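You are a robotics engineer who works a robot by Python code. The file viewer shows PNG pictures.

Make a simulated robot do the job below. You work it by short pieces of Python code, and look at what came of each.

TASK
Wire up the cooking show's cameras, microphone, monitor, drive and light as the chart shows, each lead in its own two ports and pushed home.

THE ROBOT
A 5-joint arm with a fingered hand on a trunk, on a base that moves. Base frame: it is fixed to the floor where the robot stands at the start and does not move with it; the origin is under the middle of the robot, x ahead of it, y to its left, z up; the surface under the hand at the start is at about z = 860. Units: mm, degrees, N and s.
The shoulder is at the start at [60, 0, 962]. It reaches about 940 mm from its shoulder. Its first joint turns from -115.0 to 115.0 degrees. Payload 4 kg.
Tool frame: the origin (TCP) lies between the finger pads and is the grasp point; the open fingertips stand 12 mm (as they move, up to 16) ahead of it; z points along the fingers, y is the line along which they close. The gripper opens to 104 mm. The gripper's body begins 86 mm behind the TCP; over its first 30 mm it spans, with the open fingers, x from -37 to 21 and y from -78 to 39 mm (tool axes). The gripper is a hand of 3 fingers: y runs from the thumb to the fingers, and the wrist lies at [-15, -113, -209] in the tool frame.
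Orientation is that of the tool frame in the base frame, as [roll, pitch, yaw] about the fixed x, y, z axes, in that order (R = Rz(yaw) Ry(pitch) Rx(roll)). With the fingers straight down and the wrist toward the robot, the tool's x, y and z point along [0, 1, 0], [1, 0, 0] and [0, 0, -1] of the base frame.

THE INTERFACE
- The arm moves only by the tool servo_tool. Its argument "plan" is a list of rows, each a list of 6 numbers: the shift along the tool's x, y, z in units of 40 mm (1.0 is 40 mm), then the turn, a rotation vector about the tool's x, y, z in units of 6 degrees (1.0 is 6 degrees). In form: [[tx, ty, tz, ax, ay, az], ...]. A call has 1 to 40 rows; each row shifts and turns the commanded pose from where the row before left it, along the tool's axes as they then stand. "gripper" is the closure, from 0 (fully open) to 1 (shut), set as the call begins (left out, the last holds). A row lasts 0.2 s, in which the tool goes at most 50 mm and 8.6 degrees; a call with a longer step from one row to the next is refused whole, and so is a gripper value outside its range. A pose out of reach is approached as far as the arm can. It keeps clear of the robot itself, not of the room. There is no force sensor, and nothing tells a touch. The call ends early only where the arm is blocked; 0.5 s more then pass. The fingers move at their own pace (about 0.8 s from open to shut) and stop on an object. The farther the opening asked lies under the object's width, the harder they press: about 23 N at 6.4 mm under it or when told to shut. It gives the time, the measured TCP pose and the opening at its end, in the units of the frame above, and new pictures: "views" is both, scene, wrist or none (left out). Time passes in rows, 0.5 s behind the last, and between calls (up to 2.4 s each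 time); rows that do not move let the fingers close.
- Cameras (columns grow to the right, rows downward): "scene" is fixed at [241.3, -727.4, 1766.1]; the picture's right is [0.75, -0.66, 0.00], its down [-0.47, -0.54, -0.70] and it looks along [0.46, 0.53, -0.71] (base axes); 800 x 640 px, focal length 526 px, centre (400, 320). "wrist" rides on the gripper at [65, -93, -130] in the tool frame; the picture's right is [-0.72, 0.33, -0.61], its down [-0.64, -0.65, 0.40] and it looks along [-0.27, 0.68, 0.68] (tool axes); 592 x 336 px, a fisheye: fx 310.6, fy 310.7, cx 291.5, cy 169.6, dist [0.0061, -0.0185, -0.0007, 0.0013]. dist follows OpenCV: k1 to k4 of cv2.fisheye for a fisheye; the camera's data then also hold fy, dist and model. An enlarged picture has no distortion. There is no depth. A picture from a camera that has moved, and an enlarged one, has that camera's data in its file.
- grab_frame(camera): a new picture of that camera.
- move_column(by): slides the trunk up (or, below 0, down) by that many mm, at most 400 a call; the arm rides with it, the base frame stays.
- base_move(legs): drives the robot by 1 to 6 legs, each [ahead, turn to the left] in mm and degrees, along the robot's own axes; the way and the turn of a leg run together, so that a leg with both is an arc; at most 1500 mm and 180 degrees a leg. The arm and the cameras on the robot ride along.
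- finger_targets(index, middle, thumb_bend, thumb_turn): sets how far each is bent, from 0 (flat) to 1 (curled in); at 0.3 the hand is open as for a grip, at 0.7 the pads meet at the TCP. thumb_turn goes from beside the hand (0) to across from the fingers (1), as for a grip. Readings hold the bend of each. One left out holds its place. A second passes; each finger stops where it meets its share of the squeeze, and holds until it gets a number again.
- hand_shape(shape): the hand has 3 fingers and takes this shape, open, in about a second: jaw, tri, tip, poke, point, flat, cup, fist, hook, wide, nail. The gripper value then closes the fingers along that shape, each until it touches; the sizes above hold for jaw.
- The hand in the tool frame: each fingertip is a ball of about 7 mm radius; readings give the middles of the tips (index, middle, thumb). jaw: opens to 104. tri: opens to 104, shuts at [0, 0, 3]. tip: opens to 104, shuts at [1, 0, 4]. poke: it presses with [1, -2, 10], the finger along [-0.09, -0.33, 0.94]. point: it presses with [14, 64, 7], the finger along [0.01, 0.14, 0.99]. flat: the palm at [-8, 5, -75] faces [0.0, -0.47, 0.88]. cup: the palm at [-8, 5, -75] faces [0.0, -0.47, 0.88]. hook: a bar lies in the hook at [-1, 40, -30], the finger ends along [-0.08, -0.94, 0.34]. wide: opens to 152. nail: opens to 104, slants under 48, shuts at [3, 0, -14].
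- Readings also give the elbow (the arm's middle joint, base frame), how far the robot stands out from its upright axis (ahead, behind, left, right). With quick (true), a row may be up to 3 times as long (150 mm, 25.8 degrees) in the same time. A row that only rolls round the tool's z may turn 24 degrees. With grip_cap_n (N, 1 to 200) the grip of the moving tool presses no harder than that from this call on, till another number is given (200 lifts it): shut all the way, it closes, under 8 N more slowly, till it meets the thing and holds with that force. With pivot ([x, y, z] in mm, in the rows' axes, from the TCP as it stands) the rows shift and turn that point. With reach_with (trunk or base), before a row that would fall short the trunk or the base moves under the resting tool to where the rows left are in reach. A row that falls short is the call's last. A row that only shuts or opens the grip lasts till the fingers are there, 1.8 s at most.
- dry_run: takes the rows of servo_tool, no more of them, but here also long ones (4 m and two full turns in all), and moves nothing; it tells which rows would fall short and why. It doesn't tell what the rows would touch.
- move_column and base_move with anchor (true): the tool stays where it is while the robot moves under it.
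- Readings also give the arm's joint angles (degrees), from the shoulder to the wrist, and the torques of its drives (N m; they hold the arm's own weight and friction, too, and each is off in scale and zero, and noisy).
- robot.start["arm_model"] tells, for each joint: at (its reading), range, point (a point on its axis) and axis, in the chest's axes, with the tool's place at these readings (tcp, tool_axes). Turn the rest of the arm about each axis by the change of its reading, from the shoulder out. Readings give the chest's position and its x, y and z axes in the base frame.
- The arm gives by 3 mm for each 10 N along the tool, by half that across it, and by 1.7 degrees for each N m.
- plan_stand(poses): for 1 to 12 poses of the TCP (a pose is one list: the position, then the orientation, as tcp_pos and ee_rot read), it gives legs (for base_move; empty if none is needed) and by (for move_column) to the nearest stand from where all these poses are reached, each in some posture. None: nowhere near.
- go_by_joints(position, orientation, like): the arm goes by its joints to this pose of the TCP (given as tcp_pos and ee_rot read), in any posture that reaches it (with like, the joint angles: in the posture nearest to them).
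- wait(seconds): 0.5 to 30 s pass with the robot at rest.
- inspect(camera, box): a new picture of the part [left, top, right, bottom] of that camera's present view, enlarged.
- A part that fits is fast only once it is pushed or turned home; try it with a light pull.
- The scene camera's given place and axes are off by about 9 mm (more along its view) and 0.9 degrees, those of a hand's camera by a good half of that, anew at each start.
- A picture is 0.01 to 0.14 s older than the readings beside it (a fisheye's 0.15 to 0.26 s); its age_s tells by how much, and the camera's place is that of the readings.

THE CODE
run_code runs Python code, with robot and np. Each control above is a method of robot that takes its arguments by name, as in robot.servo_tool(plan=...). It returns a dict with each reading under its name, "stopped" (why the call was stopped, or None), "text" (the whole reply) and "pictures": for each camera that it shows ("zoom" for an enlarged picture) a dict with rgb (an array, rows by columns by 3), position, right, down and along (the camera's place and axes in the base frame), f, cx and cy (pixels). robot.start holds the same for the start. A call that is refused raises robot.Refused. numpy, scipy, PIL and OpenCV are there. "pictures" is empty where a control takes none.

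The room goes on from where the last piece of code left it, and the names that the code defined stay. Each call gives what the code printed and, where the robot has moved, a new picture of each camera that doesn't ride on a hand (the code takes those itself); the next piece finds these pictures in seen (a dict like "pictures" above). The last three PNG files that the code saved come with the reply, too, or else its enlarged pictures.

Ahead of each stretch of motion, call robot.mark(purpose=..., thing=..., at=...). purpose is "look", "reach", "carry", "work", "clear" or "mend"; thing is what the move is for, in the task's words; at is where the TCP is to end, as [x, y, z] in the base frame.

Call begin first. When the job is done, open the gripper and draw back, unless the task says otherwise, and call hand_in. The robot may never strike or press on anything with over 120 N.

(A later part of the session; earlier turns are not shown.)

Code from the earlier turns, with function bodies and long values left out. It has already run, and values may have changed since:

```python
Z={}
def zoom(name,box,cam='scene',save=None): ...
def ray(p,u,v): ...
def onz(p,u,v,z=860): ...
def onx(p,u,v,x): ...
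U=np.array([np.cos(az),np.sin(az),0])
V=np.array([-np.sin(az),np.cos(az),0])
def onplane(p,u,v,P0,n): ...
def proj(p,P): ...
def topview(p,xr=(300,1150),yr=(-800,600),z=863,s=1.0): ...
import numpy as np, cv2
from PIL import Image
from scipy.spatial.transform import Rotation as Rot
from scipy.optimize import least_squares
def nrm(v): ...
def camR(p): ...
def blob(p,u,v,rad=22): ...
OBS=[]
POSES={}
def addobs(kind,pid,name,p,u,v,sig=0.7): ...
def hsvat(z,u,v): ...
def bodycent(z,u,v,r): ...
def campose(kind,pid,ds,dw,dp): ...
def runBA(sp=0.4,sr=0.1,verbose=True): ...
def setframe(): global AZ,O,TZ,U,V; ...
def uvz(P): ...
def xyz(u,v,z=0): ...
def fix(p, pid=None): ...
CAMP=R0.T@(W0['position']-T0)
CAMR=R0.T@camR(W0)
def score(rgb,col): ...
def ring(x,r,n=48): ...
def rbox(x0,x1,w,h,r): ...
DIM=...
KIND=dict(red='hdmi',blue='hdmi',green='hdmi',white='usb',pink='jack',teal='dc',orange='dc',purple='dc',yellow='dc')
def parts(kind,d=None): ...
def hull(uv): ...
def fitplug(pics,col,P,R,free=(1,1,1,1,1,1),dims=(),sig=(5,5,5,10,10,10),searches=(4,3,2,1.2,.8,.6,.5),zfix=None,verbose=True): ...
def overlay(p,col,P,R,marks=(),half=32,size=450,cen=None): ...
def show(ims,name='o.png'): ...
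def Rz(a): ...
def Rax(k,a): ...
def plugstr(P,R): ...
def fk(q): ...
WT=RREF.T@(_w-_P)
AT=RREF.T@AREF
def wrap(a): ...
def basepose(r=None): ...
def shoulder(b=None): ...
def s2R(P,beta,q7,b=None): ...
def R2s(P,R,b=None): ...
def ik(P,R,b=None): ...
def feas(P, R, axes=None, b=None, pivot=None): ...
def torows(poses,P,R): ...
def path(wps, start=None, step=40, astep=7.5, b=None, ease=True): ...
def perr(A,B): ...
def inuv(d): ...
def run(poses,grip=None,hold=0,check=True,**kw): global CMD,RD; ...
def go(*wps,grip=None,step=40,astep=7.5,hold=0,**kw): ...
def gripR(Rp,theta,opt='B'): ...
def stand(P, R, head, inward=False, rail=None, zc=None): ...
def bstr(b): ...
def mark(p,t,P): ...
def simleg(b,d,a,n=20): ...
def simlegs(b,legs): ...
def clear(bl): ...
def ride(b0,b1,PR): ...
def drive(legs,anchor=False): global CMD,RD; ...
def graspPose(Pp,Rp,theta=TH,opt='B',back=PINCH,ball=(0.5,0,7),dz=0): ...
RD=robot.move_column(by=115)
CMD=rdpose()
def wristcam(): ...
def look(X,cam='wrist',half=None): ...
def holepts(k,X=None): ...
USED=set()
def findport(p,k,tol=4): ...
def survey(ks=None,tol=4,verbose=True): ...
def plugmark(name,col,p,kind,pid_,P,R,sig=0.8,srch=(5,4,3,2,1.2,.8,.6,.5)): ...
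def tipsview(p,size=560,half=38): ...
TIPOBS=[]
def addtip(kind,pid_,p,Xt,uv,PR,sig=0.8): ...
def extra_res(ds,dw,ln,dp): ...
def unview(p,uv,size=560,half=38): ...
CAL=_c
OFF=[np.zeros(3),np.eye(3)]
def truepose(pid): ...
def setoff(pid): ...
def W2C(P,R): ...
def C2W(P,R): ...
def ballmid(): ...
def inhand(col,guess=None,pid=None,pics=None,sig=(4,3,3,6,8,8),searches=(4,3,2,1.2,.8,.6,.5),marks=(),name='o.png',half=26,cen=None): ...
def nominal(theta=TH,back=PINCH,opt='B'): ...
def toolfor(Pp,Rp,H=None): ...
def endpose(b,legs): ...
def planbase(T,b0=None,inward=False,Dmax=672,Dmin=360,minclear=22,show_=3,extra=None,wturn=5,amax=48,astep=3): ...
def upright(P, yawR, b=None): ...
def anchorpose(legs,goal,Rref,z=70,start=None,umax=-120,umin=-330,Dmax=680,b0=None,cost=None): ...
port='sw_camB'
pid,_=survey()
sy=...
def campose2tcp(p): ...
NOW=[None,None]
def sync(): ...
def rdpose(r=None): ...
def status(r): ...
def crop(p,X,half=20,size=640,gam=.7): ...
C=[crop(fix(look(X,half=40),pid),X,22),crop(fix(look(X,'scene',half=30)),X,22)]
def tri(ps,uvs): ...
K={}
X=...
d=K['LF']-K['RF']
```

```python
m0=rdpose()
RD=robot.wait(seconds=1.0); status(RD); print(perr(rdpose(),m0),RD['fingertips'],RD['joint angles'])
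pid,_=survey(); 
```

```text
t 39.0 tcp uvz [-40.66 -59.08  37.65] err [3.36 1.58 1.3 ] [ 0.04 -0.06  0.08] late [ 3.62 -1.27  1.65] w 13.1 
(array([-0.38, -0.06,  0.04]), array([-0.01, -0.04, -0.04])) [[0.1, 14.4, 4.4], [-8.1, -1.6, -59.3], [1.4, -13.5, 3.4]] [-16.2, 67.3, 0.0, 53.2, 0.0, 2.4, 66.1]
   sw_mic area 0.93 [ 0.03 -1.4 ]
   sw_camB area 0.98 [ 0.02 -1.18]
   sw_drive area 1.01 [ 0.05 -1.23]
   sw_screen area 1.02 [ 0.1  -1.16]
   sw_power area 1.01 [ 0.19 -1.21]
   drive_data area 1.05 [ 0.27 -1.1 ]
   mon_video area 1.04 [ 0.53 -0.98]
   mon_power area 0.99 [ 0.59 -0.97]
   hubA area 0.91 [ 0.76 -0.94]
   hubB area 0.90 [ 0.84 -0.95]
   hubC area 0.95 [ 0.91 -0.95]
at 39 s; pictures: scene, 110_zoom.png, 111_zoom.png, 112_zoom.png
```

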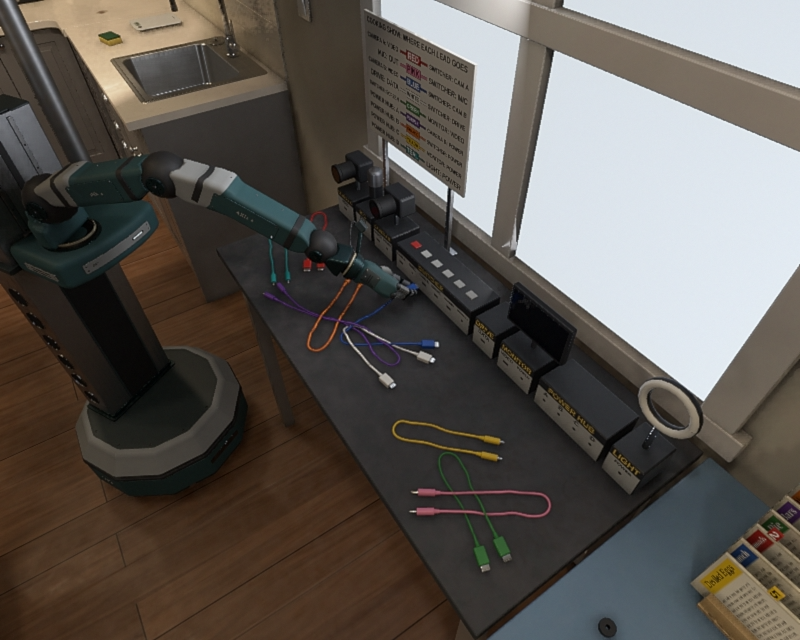

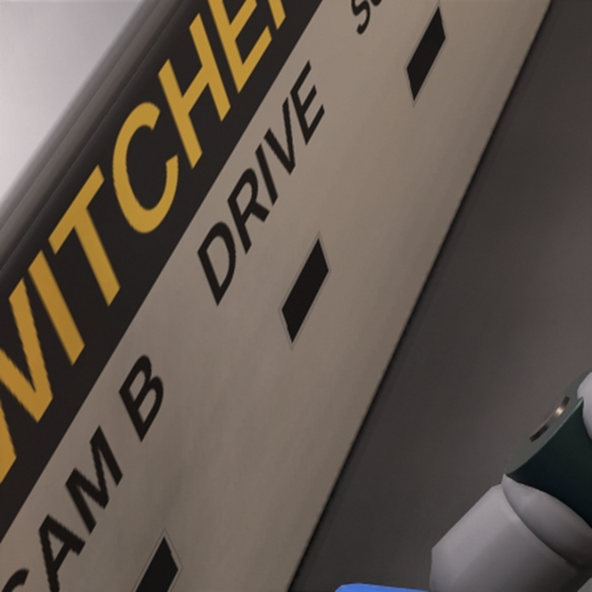

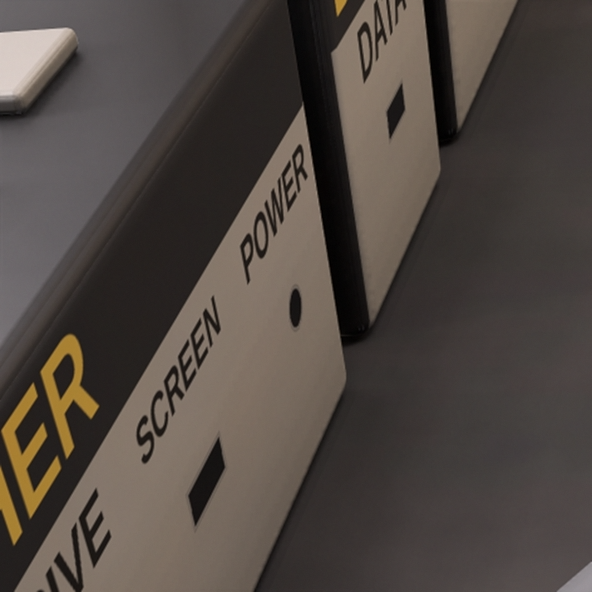

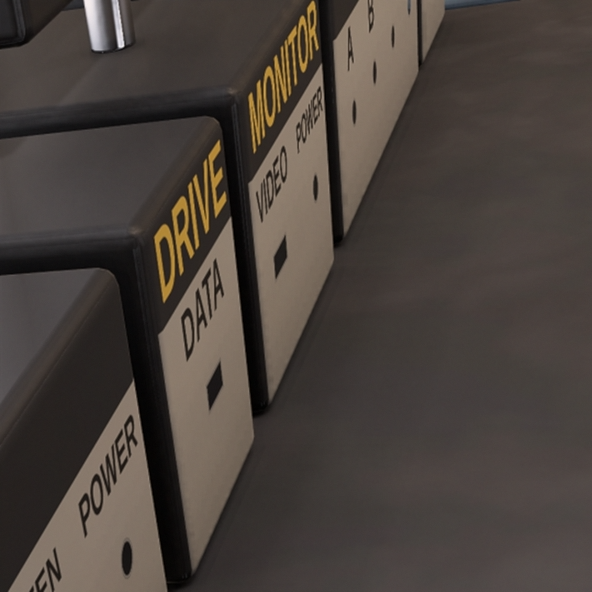

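```python
runBA(); print(CAL['dp'][pid],POSES[pid][0]+CAL['dp'][pid][:3],POSES[4][0]+CAL['dp'][4][:3])
HAND=inhand('blue',nominal(back=17),pid=pid,sig=(3,2,2,1.5,5,3),searches=(3,2,1.5,1,.8,.6,.5),marks=[holepts(port)],half=26,cen=CAL['L'][port]-20*U)
```

```text
ds [ 2.84  6.63 -7.05 -0.64  0.41  0.85] +- [2.15 1.96 2.25 0.1  0.11 0.09]
dw [-5.63 -0.88 -1.86  0.24 -0.47  0.15] +- [0.55 0.52 0.82 0.08 0.11 0.1 ]
line [933.55  -8.69 891.73 860.19] +- [0.81 0.11 0.74 0.65] rms 0.22519368718282734 n 108
   ('w', 1, 'P_ye2') [ 0.26 -1.03] [ 0.32 -1.25]
   ('w', 1, 'P_pk1') [0.14 0.79] [0.19 1.03]
   ('s', None, 'P_red2') [-0.01  0.67] [-0.01  0.57]
   ('w', 1, 'P_pk2') [0.02 0.62] [0.03 0.86]
[-0.04  0.64 -0.55 -0.02  0.01  0.08] [ 840.96   43.94 1034.45] [ 840.35   44.72 1034.08]
 fit blue n [43, 36] inl [39, 24] med [0.06, 0.25] d [-0.47 -0.99 -1.67  0.78  0.03  1.09] sd [0.1  0.1  0.11 1.33 0.72 0.59]
 plug uvz [-21.3  -58.51  30.52] az -0.1 pitch -2.7 roll 4.0
 in hand [ 7.47 -0.1  19.19] lean 53.0 yaw -1.1 roll 0.8
at 39 s; pictures: o.png
```

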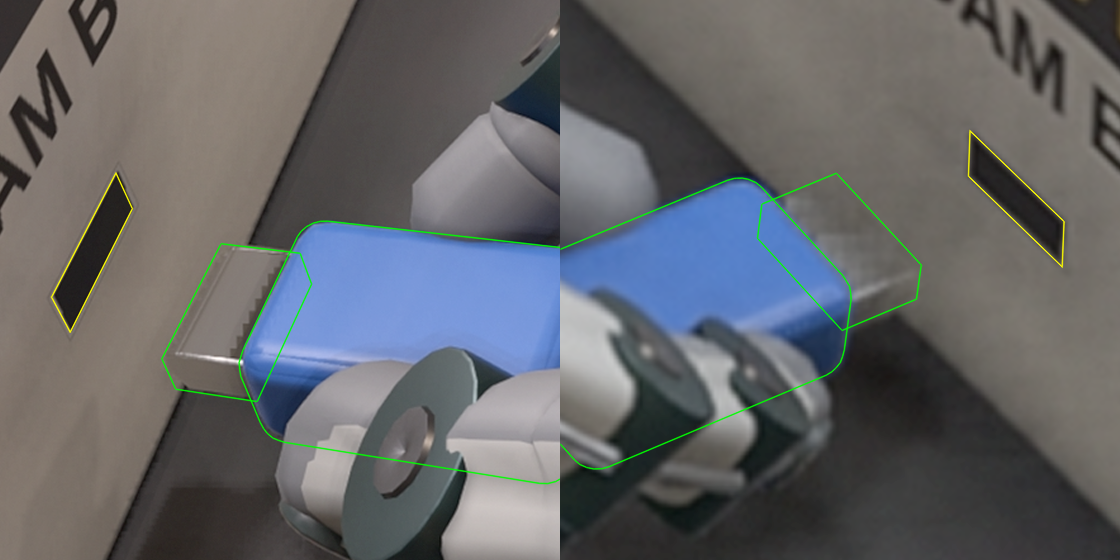

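```python
al='''
def aimpose(port,col,gap,w=None):
    # commanded pose that puts the tip's end 'gap' before the port, plug as square as the arm allows
    kind=KIND[col]; tl=DIM[kind]['tl']; Rp=Rz(AZ)
    if kind in('dc','jack'):
        P,R=C2W(*CMD); h=R@HAND[1][:,0]; ax=np.cross(h,U); Rp=Rax(ax,np.degrees(np.arcsin(np.linalg.norm(ax))))@R@HAND[1]
    w=w or ((1,.03,.03) if kind in('dc','jack') else (1,1,1))
    T=W2C(*toolfor(CAL['L'][port]-(gap+tl)*U,Rp)); piv=HAND[0]+tl*HAND[1][:,0]
    T=feas(*T,axes=[w[0]*U,w[1]*V,[0,0,w[2]]],pivot=piv); P,R=C2W(*T); print(' aim',plugstr(P+R@HAND[0],R@HAND[1]),ik(*T)['D']); return T
def tiperr(port,col,pid):
    P,R=truepose(pid); tl=DIM[KIND[col]]['tl']; e=inuv(P+R@(HAND[0]+tl*HAND[1][:,0])-CAL['L'][port]); print(' TIP-PORT',e); return e
def quickpose(near=None,ks=None):
    # wrist pose from the ports, calibration fixed
    pid,pics=survey(ks,verbose=False); ob=[o for o in OBS if o[1]==pid]
    def f(x):
        C,M=campose('w',pid,CAL['ds'],CAL['dw'],{pid:x}); r=[]
        for o in ob:
            c=M.T@(CAL['L'][o[2]]-C); e=(c[:2]/c[2]-o[3:5])/o[5]; r+=list(e/(1+e@e/4)**.25)
        return np.concatenate([r,x[:3]/1.2,x[3:]/.15])
    s=least_squares(f,np.zeros(6)); CAL['dp'][pid]=s.x; r=s.fun[:-6]; print(' pose',pid,len(ob),'ports, dp',s.x,'max res %.1f'%(np.abs(r).max() if len(r) else 0)); return pid
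'''
open('lib11.py','w').write(al); exec(al)
setoff(pid); tiperr(port,'blue',pid)
T=aimpose(port,'blue',3); go(T,step=6,astep=3,hold=3)
pid=quickpose(); HAND=inhand('blue',pid=pid,sig=(1,1,1,1.5,2,1.5),searches=(1.5,1,.8,.6,.5),marks=[holepts(port)],half=20,cen=CAL['L'][port]-10*U); tiperr(port,'blue',pid); print(RD['joint torques'])
```

```text
off [3.22 2.21 0.75] [ 0.01 -0.05  0.16]
 TIP-PORT [-12.82   4.29  -1.41]
 aim uvz [-11.49 -62.88  31.51] az 0.5 pitch 0.2 roll 0.2 658
t 40.1 tcp uvz [-33.93 -64.1   37.33] err [0.62 0.81 1.05] [0.12 0.11 0.23] late [ 1.8  -1.59  1.21] w 13.1 
 pose 6 9 ports, dp [ 2.3   0.45 -0.23 -0.06  0.01 -0.07] max res 0.7
 fit blue n [42, 35] inl [38, 25] med [0.09, 0.11] d [ 0.07 -0.2  -0.29 -0.2   0.52  0.04] sd [0.1  0.1  0.1  1.3  0.66 0.56]
 plug uvz [-11.82 -63.67  31.11] az 0.5 pitch -0.5 roll 0.0
 in hand [ 7.18  0.08 19.51] lean 53.5 yaw -1.1 roll 0.6
 TIP-PORT [-3.33 -0.79 -0.51]
[-0.28, -19.69, 1.32, -5.42, 0.07, -0.74, -0.11]
at 40 s; pictures: scene, o.png
```

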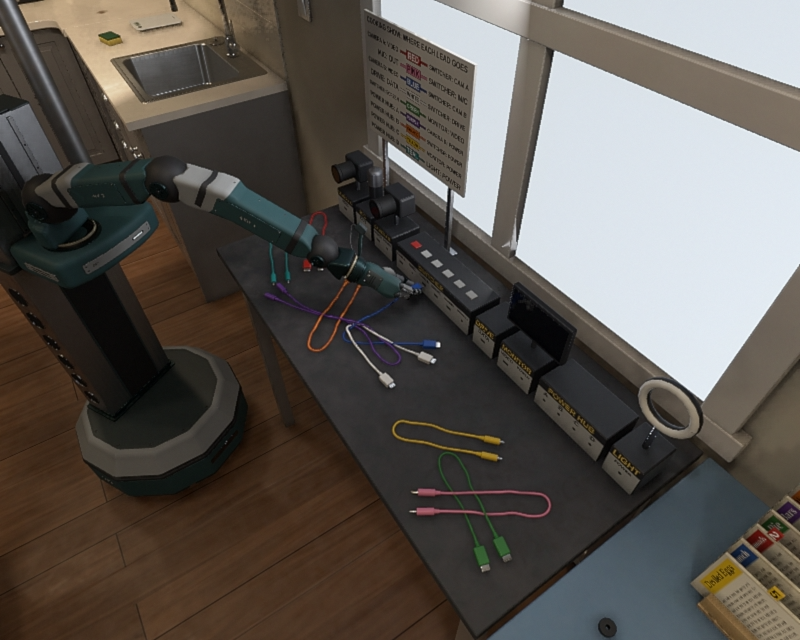

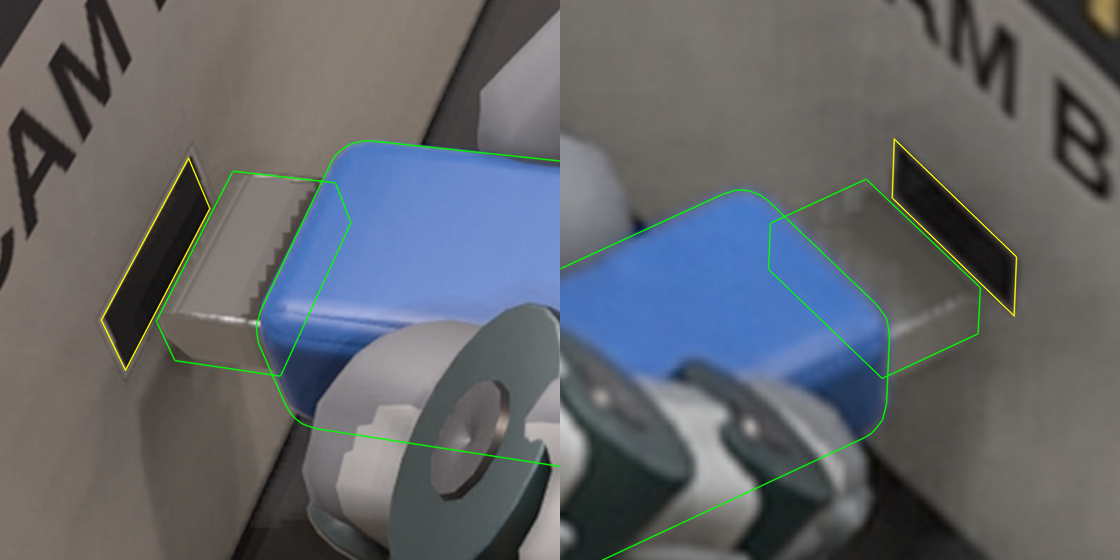

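```python
mark('work','blue lead, push plug into SWITCHER: CAM B',CAL['L'][port]-18*U)
setoff(pid); T1=aimpose(port,'blue',1.5); T2=aimpose(port,'blue',-4)
run([T1]+path([T2],start=T1,step=2.5,ease=False),hold=2); print(RD['joint torques'])
pid=quickpose(); HAND=inhand('blue',pid=pid,sig=(2,1,1,1.5,3,2),searches=(2,1.5,1,.8,.6,.5),marks=[holepts(port)],half=20,cen=CAL['L'][port]-10*U); tiperr(port,'blue',pid)
```

```text
off [2.83 1.6  0.82] [0.08 0.09 0.16]
 aim uvz [ -9.99 -62.86  31.52] az 0.3 pitch 0.1 roll 0.1 658
 aim uvz [ -4.49 -62.89  31.51] az 0.5 pitch 0.2 roll 0.2 662
t 41.8 tcp uvz [-26.35 -63.08  36.76] err [0.95 1.09 0.32] [0.07 0.03 0.08] late [ 0.91 -0.74  0.05] w 12.1 
[-2.96, -19.45, 1.28, -5.15, 0.06, -0.72, -0.14]
 pose 7 8 ports, dp [ 1.91  0.    0.73 -0.04 -0.    0.07] max res 0.3
 fit blue n [35, 30] inl [32, 20] med [0.05, 0.15] d [-1.8   0.24 -0.53  0.21  0.32 -0.22] sd [0.1  0.12 0.14 1.28 0.79 0.67]
 plug uvz [ -6.28 -62.94  31.15] az 0.3 pitch -0.0 roll 0.4
 in hand [ 5.61 -0.07 18.42] lean 53.9 yaw -0.9 roll 0.8
 TIP-PORT [ 2.21 -0.08 -0.39]
at 42 s; pictures: scene, o.png
```

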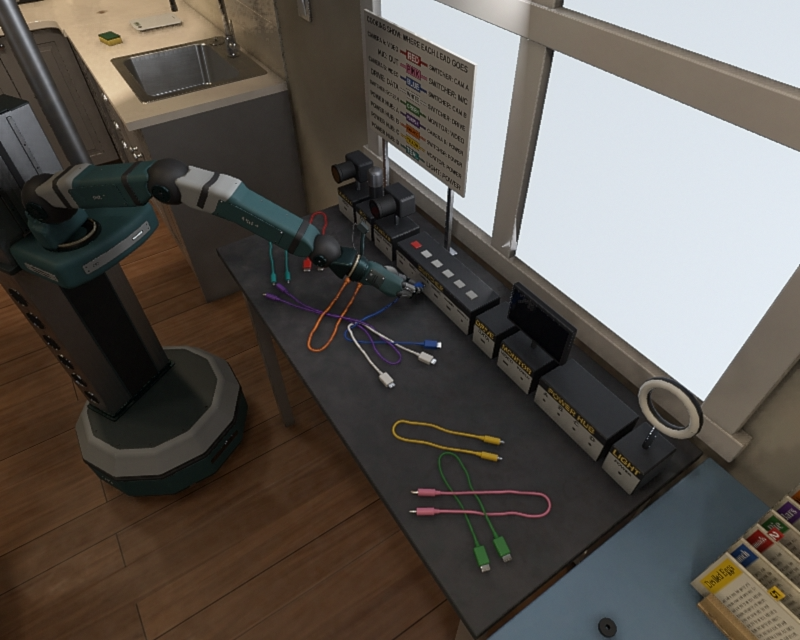

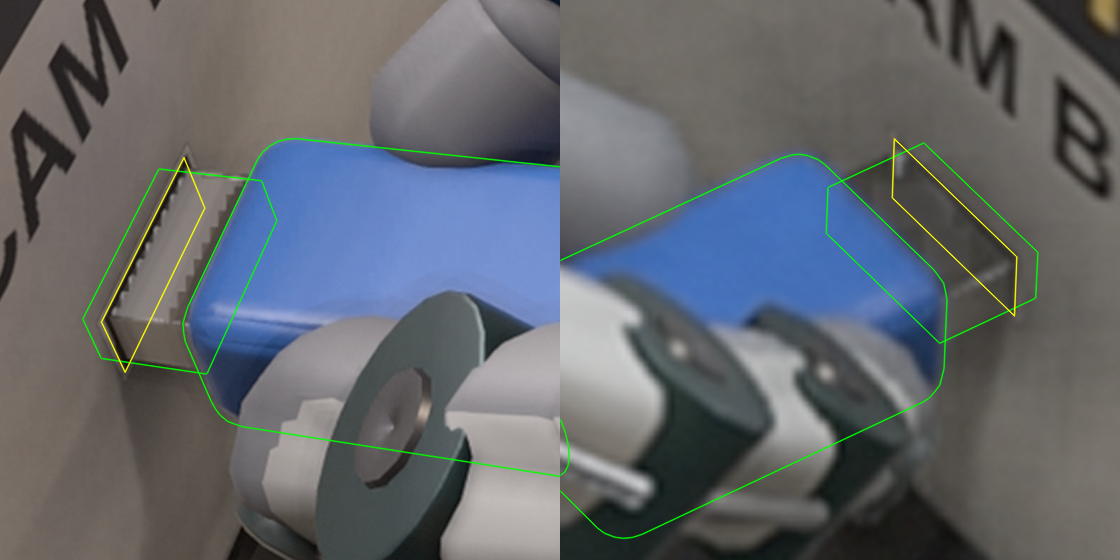

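```python
def shift(d,R=None,w=(1,1,1)): return feas(CMD[0]+d,CMD[1] if R is None else R,axes=[w[0]*U,w[1]*V,[0,0,w[2]]],pivot=HAND[0])
go(shift(8*U+[0,0,.3]),step=2.5,hold=2); print(RD['joint torques'],RD['fingertips'])
pid=quickpose(); HAND=inhand('blue',pid=pid,sig=(3,1,1,1.5,3,2),searches=(3,2,1.5,1,.8,.6,.5),marks=[holepts(port)],half=20,cen=CAL['L'][port]-10*U); tiperr(port,'blue',pid)
```

```text
t 43.4 tcp uvz [-19.89 -63.33  37.75] err [-0.58  0.95  1.05] [0.07 0.16 0.14] late [ 0.54 -1.33  0.24] w 12.6 
[-6.4, -19.5, 1.25, -6.05, 0.06, -1.11, -0.04] [[0.1, 13.0, 3.5], [-8.1, -1.6, -59.3], [0.5, -15.3, 3.1]]
 pose 8 8 ports, dp [ 1.93 -0.21  0.53 -0.04 -0.   -0.03] max res 0.4
 fit blue n [37, 26] inl [33, 18] med [0.06, 0.18] d [-0.84  0.43 -0.25  0.51  0.94 -0.41] sd [0.11 0.13 0.14 1.35 0.86 0.74]
 plug uvz [ -0.61 -62.99  31.44] az 0.2 pitch -1.0 roll 1.0
 in hand [ 4.72 -0.39 18.03] lean 54.8 yaw -0.5 roll 1.3
 TIP-PORT [ 7.88 -0.15 -0.25]
at 43 s; pictures: scene, o.png
```

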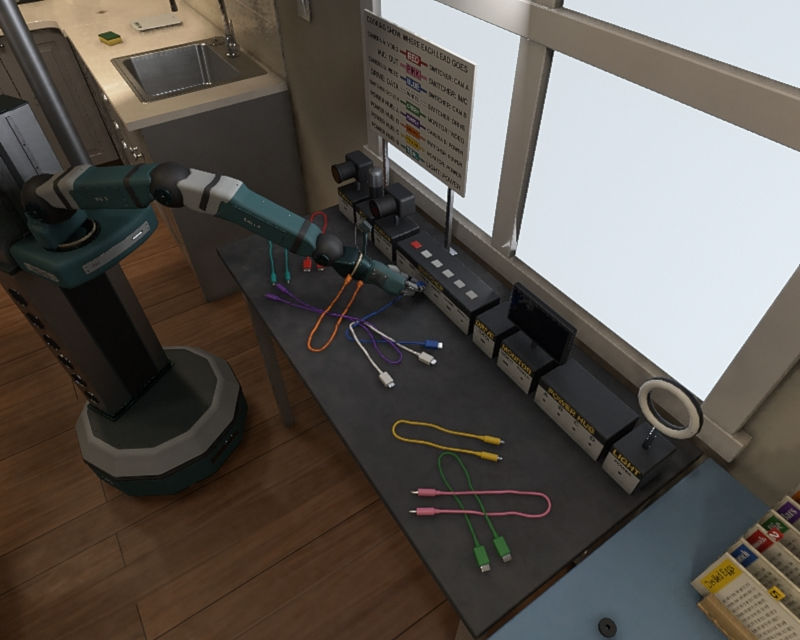

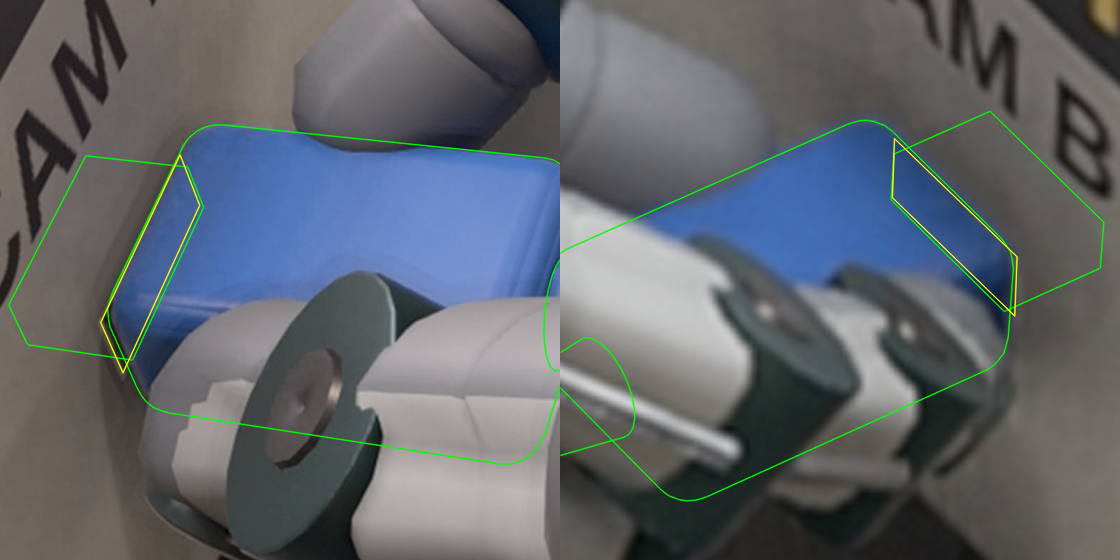

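```python
go(shift(2*U),step=2.5,hold=2); print(RD['joint torques'],RD['fingertips'])
pid=quickpose(); HAND=inhand('blue',pid=pid,sig=(3,1,1,1.5,3,2),searches=(2,1.5,1,.8,.6,.5),marks=[holepts(port)],half=20,cen=CAL['L'][port]-10*U); tiperr(port,'blue',pid)
```

```text
t 44.1 tcp uvz [-19.44 -64.22  38.73] err [-2.13  0.1   2.05] [-0.03  0.2  -0.04] late [ 0.76 -2.76  1.82] w 12.8 
[-8.3, -19.42, 1.3, -6.33, 0.06, -1.06, -0.05] [[0.1, 13.0, 3.5], [-8.1, -1.6, -59.3], [0.5, -15.3, 3.1]]
 pose 9 8 ports, dp [ 2.59  0.61 -0.71  0.04 -0.01  0.07] max res 0.5
 fit blue n [37, 26] inl [33, 18] med [0.06, 0.15] d [-0.02 -0.08 -0.04  0.14 -0.22 -0.3 ] sd [0.1  0.13 0.14 1.31 0.82 0.71]
 plug uvz [  0.34 -63.1   31.19] az -0.1 pitch -0.8 roll 1.2
 in hand [ 4.72 -0.24 18.01] lean 54.6 yaw -0.2 roll 1.4
 TIP-PORT [ 8.83 -0.3  -0.47]
at 44 s; pictures: scene, o.png
```

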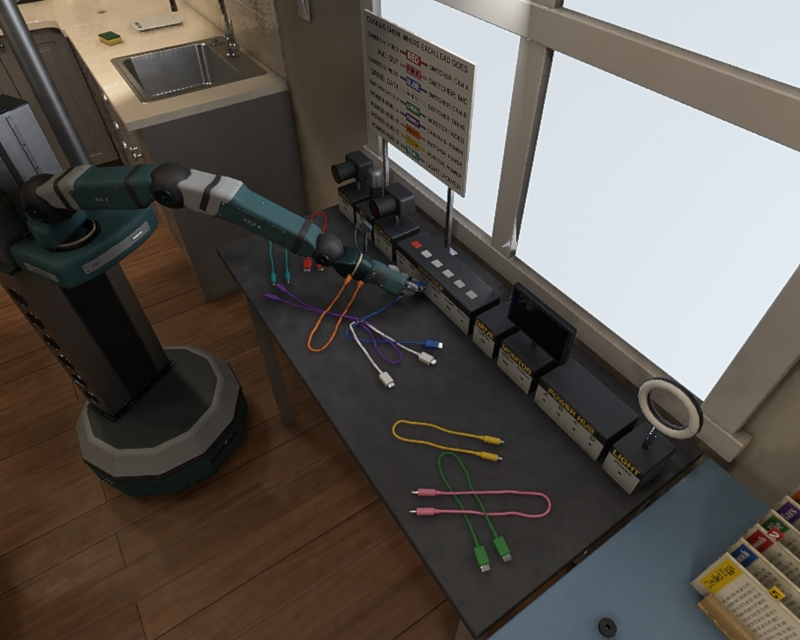

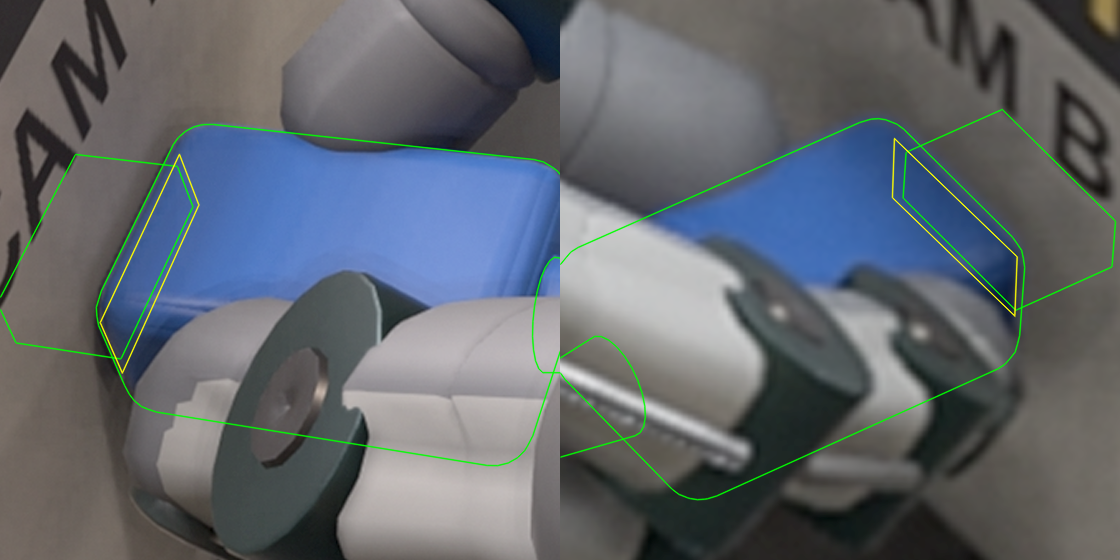

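```python
go(shift(2*U),step=2.5,hold=1); print(RD['joint torques'],RD['fingertips'])
pid=quickpose(); HAND=inhand('blue',pid=pid,sig=(3,1,1,1.5,3,2),searches=(2,1.5,1,.8,.6,.5),marks=[holepts(port)],half=20,cen=CAL['L'][port]-10*U,name='a.png'); e=tiperr(port,'blue',pid)
if e[0]<9.3:
    go(shift(-8*U),step=3,hold=1); print(RD['joint torques'],RD['fingertips'])
    pid=quickpose(); HAND=inhand('blue',pid=pid,sig=(3,1,1,1.5,3,2),searches=(3,2,1.5,1,.8,.6,.5),marks=[holepts(port)],half=20,cen=CAL['L'][port]-10*U); e=tiperr(port,'blue',pid)
```

```text
t 44.7 tcp uvz [-18.29 -63.45  38.35] err [-2.97  0.9   1.67] [0.02 0.19 0.01] late [ 0.66 -0.37  1.54] w 12.9 
[-10.11, -20.64, 1.37, -7.34, 0.07, -1.5, 0.03] [[1.1, 12.2, 4.2], [-8.1, -1.6, -59.3], [0.5, -15.3, 3.1]]
 pose 10 8 ports, dp [ 1.71 -0.1  -0.38 -0.02  0.   -0.07] max res 0.5
 fit blue n [36, 24] inl [33, 16] med [0.04, 0.21] d [-0.4   0.05  0.01  0.1   0.02  0.01] sd [0.11 0.14 0.15 1.29 0.83 0.72]
 plug uvz [  0.34 -63.12  31.17] az -0.1 pitch -0.8 roll 1.3
 in hand [ 4.49 -0.29 17.67] lean 54.6 yaw -0.2 roll 1.5
 TIP-PORT [ 8.83 -0.32 -0.49]
t 45.8 tcp uvz [-20.73 -62.64  36.07] err [ 2.57  1.59 -0.65] [-0.15  0.05  0.31] late [-0.35 -0.35  0.75] w 13.5 
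[-0.73, -19.23, 1.35, -4.36, 0.06, -0.38, -0.17] [[1.3, 12.5, 4.4], [-8.1, -1.6, -59.3], [2.1, -14.1, 1.7]]
 pose 11 8 ports, dp [ 2.27 -0.47  0.5   0.04 -0.01 -0.04] max res 0.6
 fit blue n [38, 30] inl [33, 22] med [0.05, 0.12] d [ 1.75 -0.18  1.46  0.21 -0.19 -0.5 ] sd [0.1  0.11 0.12 1.29 0.71 0.63]
 plug uvz [  0.28 -62.97  31.24] az -0.6 pitch -0.6 roll 1.2
 in hand [ 6.73  0.05 18.24] lean 54.4 yaw 0.3 roll 1.7
 TIP-PORT [ 8.77 -0.24 -0.39]
at 46 s; pictures: scene, a.png, o.png
```

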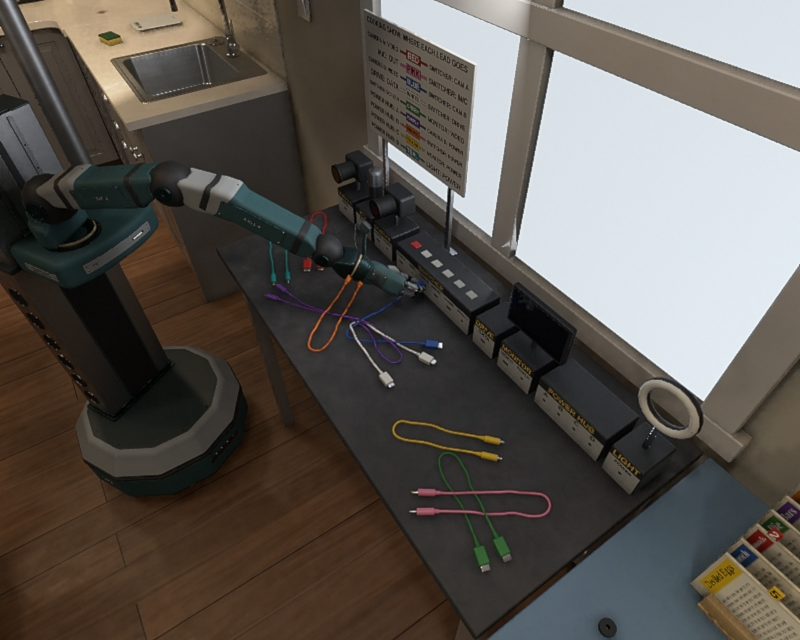

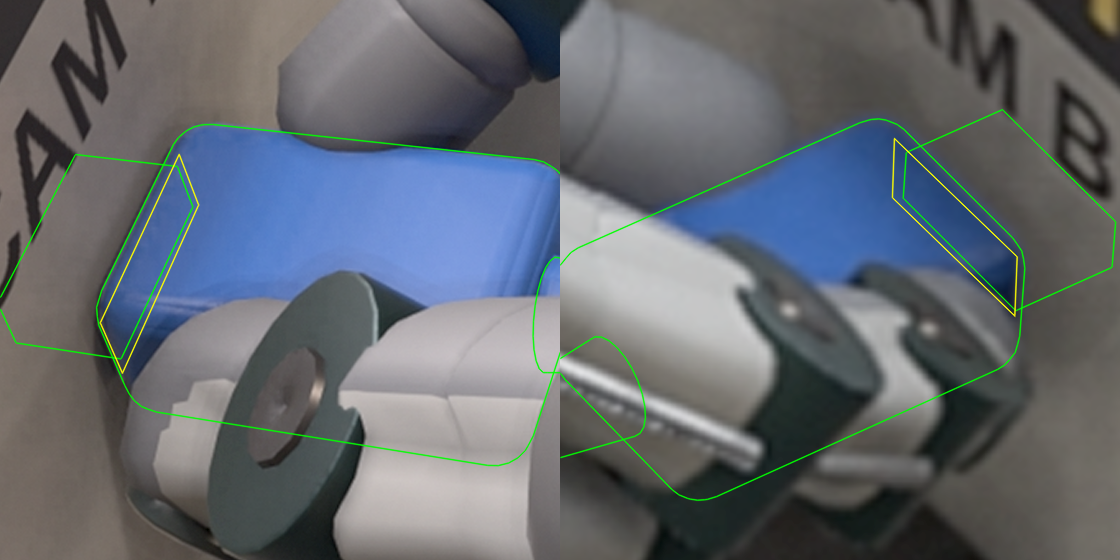

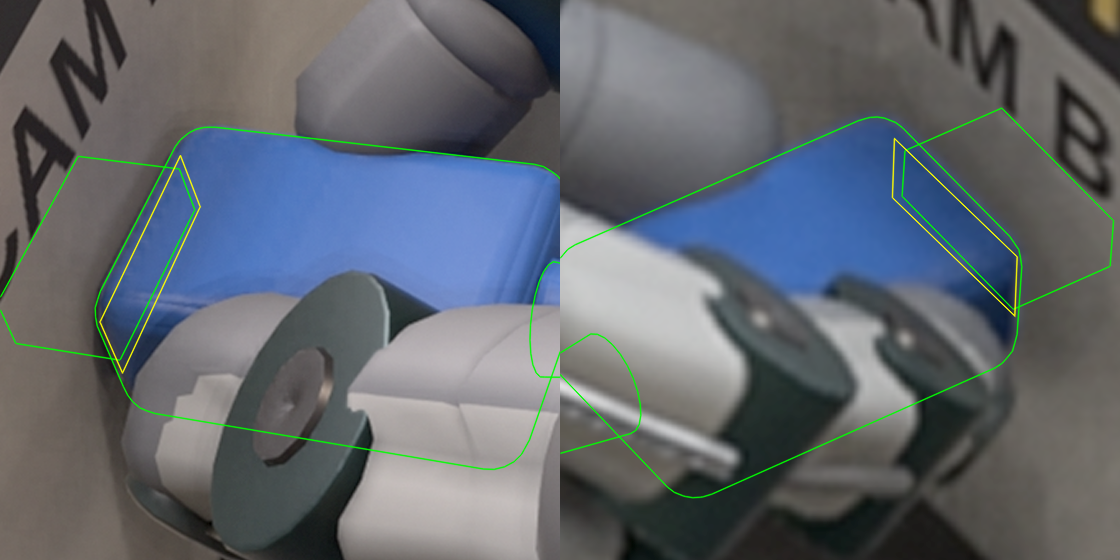

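```python
go(shift(-4*U),step=3,hold=1); print(RD['joint torques'],RD['fingertips'])
pid=quickpose(); HAND=inhand('blue',pid=pid,sig=(3,1,1,1.5,3,2),searches=(3,2,1.5,1,.8,.6,.5),marks=[holepts(port)],half=20,cen=CAL['L'][port]-10*U); e=tiperr(port,'blue',pid)
zoom('b',[300,290,470,410])
```

```text
t 46.5 tcp uvz [-21.77 -62.57  36.14] err [ 5.52  1.59 -0.6 ] [-0.13  0.08  0.39] late [ 0.32 -1.54 -0.37] w 13.1 
[5.66, -19.32, 1.36, -4.93, 0.08, -0.33, -0.16] [[1.3, 12.5, 4.4], [-8.1, -1.6, -59.3], [3.8, -14.4, 1.8]]
 pose 12 7 ports, dp [ 2.58 -0.44  0.35 -0.1   0.01  0.09] max res 0.6
 fit blue n [38, 32] inl [33, 21] med [0.05, 0.11] d [ 0.58  0.14  0.23  0.17  0.35 -0.87] sd [0.11 0.11 0.11 1.27 0.66 0.57]
 plug uvz [  0.11 -62.94  31.27] az -1.4 pitch -1.1 roll 1.2
 in hand [ 7.17  0.15 18.62] lean 54.8 yaw 1.1 roll 1.9
 TIP-PORT [ 8.59 -0.34 -0.43]
at 47 s; pictures: scene, o.png, b.png
```

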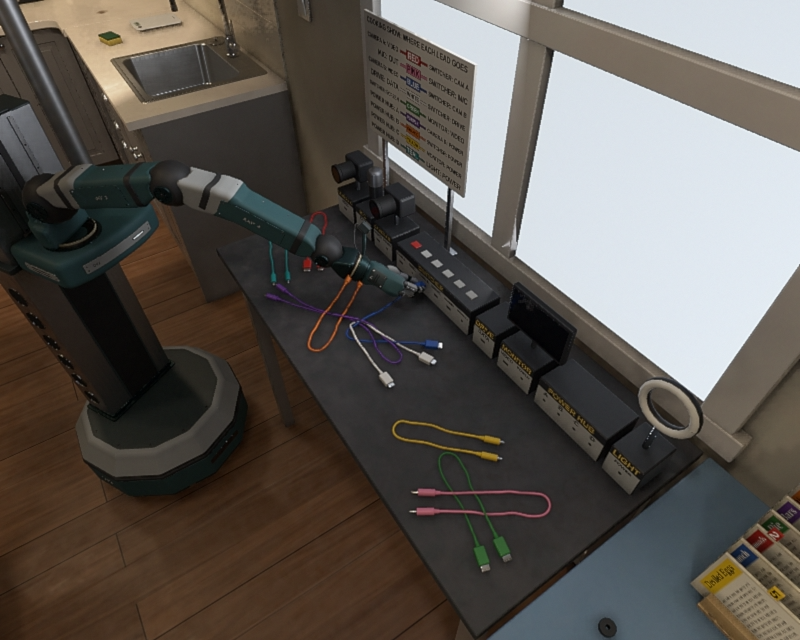

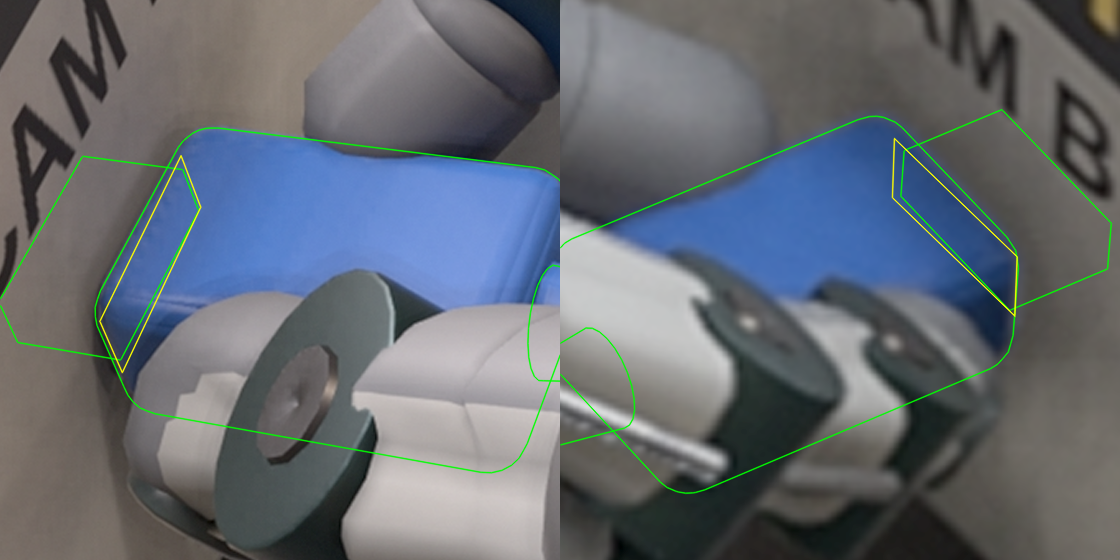

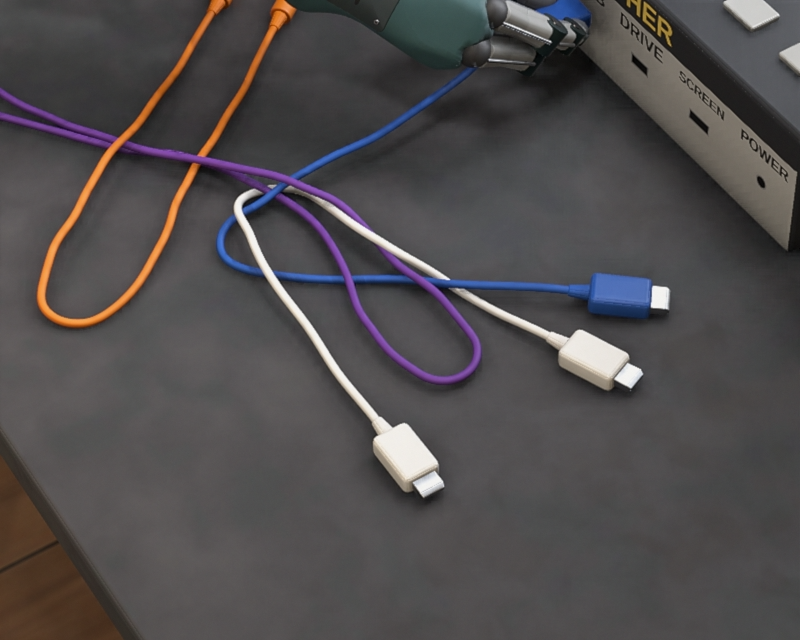

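```python
USED.add(port); DONE={port:'blue'}
mark('clear','blue lead, first plug',CMD[0]-40*U+[0,0,40])
run([shift(4.5*U)],grip=0.70,hold=2)
def tableplug(col,p,tip,back,verbose=True):
    q=fix(p); T=onz(q,*tip,TZ+6); Bk=onz(q,*back,TZ+6); d=T-Bk; R=Rz(np.degrees(np.arctan2(d[1],d[0]))); P=Bk+30*R[:,0]
    P,R=fitplug([q],col,P,R,zfix=(TZ+6.1,.3),sig=(5,5,3,3,3,10),verbose=verbose); print(' ',col,plugstr(P,R)); return P,R
Pb,Rb=tableplug('blue',Z['b'],(668,301),(590,293))
for t,b in (((638,381),(564,345)),((434,490),(388,430))): tableplug('white',Z['b'],t,b)
lg='''
def legs_to(b0,b1,minclear=20,n=3):
    out=[]; d=b1[:2]-b0[:2]; L=np.linalg.norm(d); a=np.degrees(np.arctan2(d[1],d[0])); dh=wrap(b1[2]-b0[2])
    for sg in(1,-1):
        ch=wrap(a+(0 if sg>0 else 180)-b0[2])
        for al in list(np.arange(-90,91,5.))+[2*ch,2*wrap(dh-ch)]:
            if abs(al)>120: continue
            t0=wrap(ch-al/2); t1=wrap(dh-t0-al); legs=[(0,t0),(sg*L/np.sinc(al/360),al),(0,t1)]; out.append([l for l in legs if abs(l[0])>1 or abs(l[1])>.3])
        for f in (.2,.35,.5,.65,.8):
            s=least_squares(lambda x:endpose(b0,[(f*x[0],x[1]),((1-f)*x[0],dh-x[1])])[:2]-b1[:2],[sg*L,ch*1.5])
            if s.cost<.5 and abs(s.x[1])<150: x=s.x; out.append([(f*x[0],x[1]),((1-f)*x[0],dh-x[1])])
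    out.sort(key=lambda l:sum(abs(d)+5*abs(a)+80 for d,a in l)); res=[]
    for l in out:
        bl=simlegs(b0,l); c=clear(bl[2::2])
        if c>=minclear and min(uvz(np.array([b[0],b[1],0]))[0] for b in bl)>-960:
            res.append([(float(d),float(a)) for d,a in l]); print(' ',np.round(l,1).tolist(),'clear %.0f'%c)
            if len(res)>=n: break
    return res
def standD(T,head,D,inward=False):
    a=T[1]@AT; e=nrm([a[0],a[1],0])*(-1 if inward else 1); W=T[0]+T[1]@WT; zc=basepose()[3]; c=W-np.sqrt(D*D-(W[2]-zc)**2)*e-60*Rz(AZ+head)[:,0]; return np.array([c[0],c[1],AZ+head,zc])
def alongto(b,T,inward=False):
    a=T[1]@AT; e=nrm([a[0],a[1],0]); n=np.array([-e[1],e[0],0]); W=T[0]+T[1]@WT; h=Rz(b[2])[:,0]; d=((W-shoulder(b))@n)/(h@n); return endpose(b,[(d,0)]),d
'''
open('lib12.py','w').write(lg); exec(lg)
G=graspPose(Pb,Rz(np.degrees(np.arctan2(Rb[1,0],Rb[0,0]))),50,'A',19,ball=(0,-.5,3.9),dz=1.8); Ti=graspPose(CAL['L']['camB_video'],Rz(AZ),50,'A',19,ball=(0,-.5,3.9),dz=1.8)
for hd in (-60,-55,-50,-45,-40):
    bi=standD(Ti,hd,655); bp,d=alongto(bi,G); print(hd,bstr(bi),'%.0f'%clear([bi]),ik(*Ti,bi)['q'].round(),'|',bstr(bp),round(d),ik(*G,bp))
```

```text
t 47.6 tcp uvz [-21.3  -64.24  35.91] err [ 1.49 -0.02 -0.81] [-0.05  0.13  0.18] late [ 0.91 -2.68 -0.1 ] w 31.2 
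 fit blue n [83] inl [83] med [0.06] d [-0.43  0.09  0.1   1.69 -0.36 -0.49] sd [0.14 0.28 0.3  1.77 2.14 1.85]
  blue uvz [ -75.54 -227.      6.2 ] az -42.1 pitch 0.4 roll 1.7
 fit white n [83] inl [82] med [0.05] d [ 1.51 -0.16  0.08 -1.88 -1.4  -2.96] sd [0.2  0.23 0.3  1.89 1.53 1.17]
  white uvz [-115.15 -256.33    6.46] az -69.5 pitch 1.4 roll -1.8
 fit white n [83] inl [81] med [0.04] d [ 2.92 -1.25  0.08 -0.02 -1.51  0.27] sd [0.26 0.13 0.3  1.98 1.43 0.65]
  white uvz [-225.22 -256.52    6.47] az -91.2 pitch 1.5 roll -0.0
-60 u -669 v -370 head -60.0 z 1076 150 [-105.   66.   53.    2.  -63.] | u -789 v -163 head -60.0 z 1076 -239 {'ok': True, 'q': array([-62.39,  43.27, 104.68, -27.06, -63.21]), 'D': 483, 'beta': np.float64(59.1), 'eps': np.float64(-0.0)}
-55 u -673 v -373 head -55.0 z 1076 152 [-100.   66.   53.    2.  -63.] | u -818 v -167 head -55.0 z 1076 -252 {'ok': True, 'q': array([-57.39,  45.92,  98.94, -23.97, -63.21]), 'D': 508, 'beta': np.float64(59.1), 'eps': np.float64(-0.0)}
-50 u -677 v -376 head -50.0 z 1076 154 [-95.  66.  53.   2. -63.] | u -850 v -171 head -50.0 z 1076 -268 {'ok': True, 'q': array([-52.39,  49.11,  92.13, -20.35, -63.21]), 'D': 535, 'beta': np.float64(59.1), 'eps': np.float64(-0.0)}
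-45 u -681 v -380 head -45.0 z 1076 156 [-90.  66.  53.   2. -63.] | u -885 v -176 head -45.0 z 1076 -288 {'ok': True, 'q': array([-47.39,  53.12,  83.68, -15.92, -63.21]), 'D': 567, 'beta': np.float64(59.1), 'eps': np.float64(0.0)}
-40 u -685 v -384 head -40.0 z 1076 156 [-85.  66.  53.   2. -63.] | u -926 v -182 head -40.0 z 1076 -315 {'ok': True, 'q': array([-42.39,  58.54,  72.46, -10.11, -63.21]), 'D': 604, 'beta': np.float64(59.1), 'eps': np.float64(-0.0)}
at 48 s; pictures: scene
```

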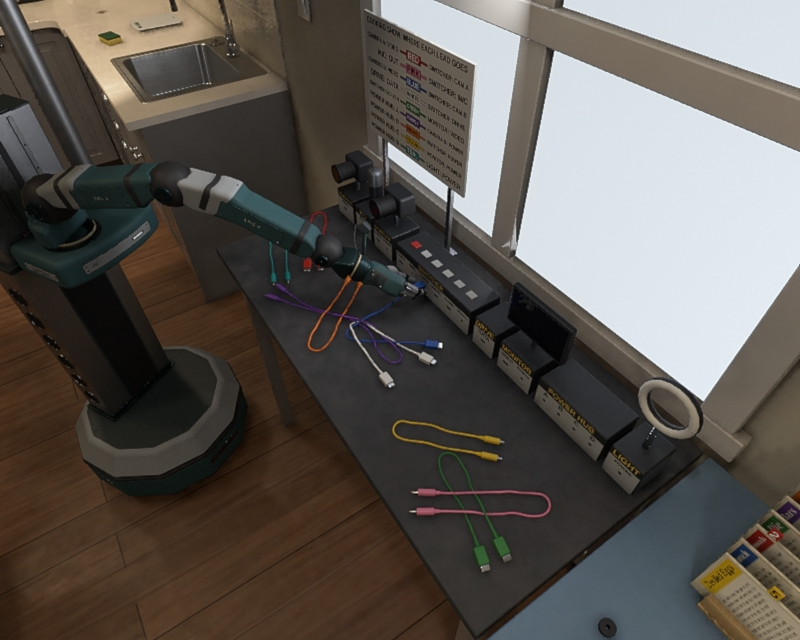

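```python
def retreat(up=110,back=150,side=0,grip=None):
    bb,q7,_,_=R2s(*CMD); P1=CMD[0]-22*U+[0,0,24]; P2=CMD[0]-back*U+side*V+[0,0,up]
    go((P1,s2R(P1,bb,q7)),(P2,s2R(P2,bb-8,q7*.8)),step=35,grip=grip)
def sweep(legs):
    b0=basepose(); print(' sweep',[uvz(ride(b0,b,CMD)[0]).round().tolist() for b in simlegs(b0,legs)[::10]])
retreat(side=40)
res=planbase(G,show_=3,Dmin=390,extra=lambda b:wrap(b[2]-AZ)>-88); sweep(res[0])
print(bstr(endpose(basepose(),res[0]))); planbase(Ti,endpose(basepose(),res[0]))
```

```text
t 49.4 tcp uvz [-170.69  -23.53  145.47] err [ 2.11  0.7  -1.25] [0.02 0.05 0.15] late [ 0.61 -0.89  0.06] w 31.6 
  [[0.0, -27.0], [714.2, 0.0]] u -677 v -152 head -87.6 z 1076 clear 33 [-90.  35. 122. -37. -63.] 400
  [[0.0, -30.0], [714.5, 3.0]] u -696 v -152 head -87.6 z 1076 clear 43 [-90.  37. 119. -35. -63.] 419
  [[0.0, -30.0], [714.6, 6.0]] u -677 v -152 head -84.6 z 1076 clear 41 [-87.  35. 123. -37. -63.] 397
 sweep [[-173.0, -24.0, 147.0], [-324.0, -133.0, 147.0], [-497.0, -203.0, 147.0], [-482.0, -560.0, 147.0], [-467.0, -916.0, 147.0]]
u -677 v -152 head -87.6 z 1076
  [[190.8, 23.0]] u -632 v -336 head -64.6 z 1076 clear 148 [-109.   57.   71.   -7.  -63.] 609
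  [[189.6, 24.0]] u -630 v -334 head -63.6 z 1076 clear 149 [-108.   56.   72.   -7.  -63.] 606
  [[188.4, 25.0]] u -629 v -332 head -62.6 z 1076 clear 150 [-107.   56.   73.   -8.  -63.] 602
at 49 s; pictures: scene
```

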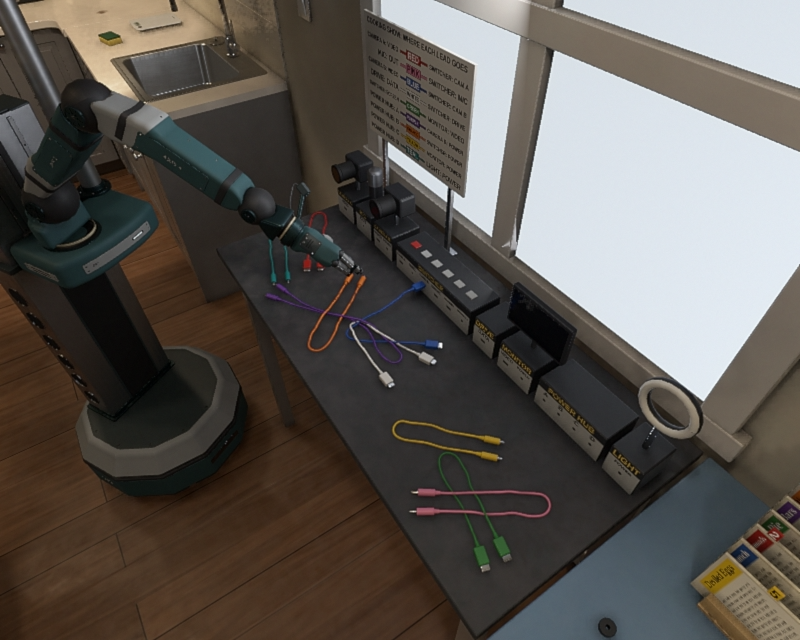

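```python
mark('reach','blue lead, second plug',G[0])
legs=planbase(G,show_=1,Dmin=430,extra=lambda b:wrap(b[2]-AZ)>-84)[0]; drive(legs); OFF[0]=np.zeros(3); OFF[1]=np.eye(3)
h=G[1]@[-np.cos(np.radians(50)),0,np.sin(np.radians(50))]; print(h)
Gf=feas(*G,axes=[[0,0,1]]); print(ik(*G)); pre=feas(Gf[0]-28*h+[0,0,32],Gf[1],axes=[[0,0,1]])
Pv=xyz(-230,-520,150); via=(Pv,s2R(Pv,55,-5))
ps=path([via,pre],step=45,astep=8); print(len(ps),[ik(*p)['q'].round() for p in ps[::4]])
run(ps,grip=0.70,hold=1)
pid=quickpose()
a=look(Pb-10*h,half=70); b=look(Pb,'scene'); Z['a']=a; Z['b']=b
Image.fromarray(a['rgb']).save('a.png'); Image.fromarray(b['rgb']).save('b.png'); Image.fromarray(Z['full']['rgb']).save('c.png')
```

```text
[[0.0, -39.0], [718.4, 18.0]] u -714 v -154 head -81.6 z 1076 clear 63 [-84.  38. 116. -33. -63.] 431
t 55.2 planned u -714 v -154 head -81.6 z 1076 | got u -726 v -151 head -82.8 z 1075 | clear 63 tcp [-449.8  -896.39  145.45] 
[ 0.63 -0.78  0.  ]
{'ok': True, 'q': array([-84.8 ,  39.17, 113.44, -31.73, -63.39]), 'D': 443, 'beta': np.float64(59.1), 'eps': np.float64(0.3)}
23 [array([-13.,  36.,  90.,   0.,  50.]), array([-25.,  23., 108.,  -6.,  28.]), array([-40.,  17., 117.,  -8.,   7.]), array([-55.,  15., 121., -12., -13.]), array([-69.,  20., 124., -21., -34.]), array([-83.,  29., 121., -28., -56.])]
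t 60.3 tcp uvz [-113.9  -188.51   40.85] err [-1.62  4.58 -1.65] [ 0.26 -0.24  0.32] late [-0.17  1.04 -0.66] w 31.6 
 pose 13 3 ports, dp [ 0.94 -3.29 -0.25 -0.21  0.04 -0.06] max res 0.5
at 60 s; pictures: scene, a.png, b.png, c.png
```

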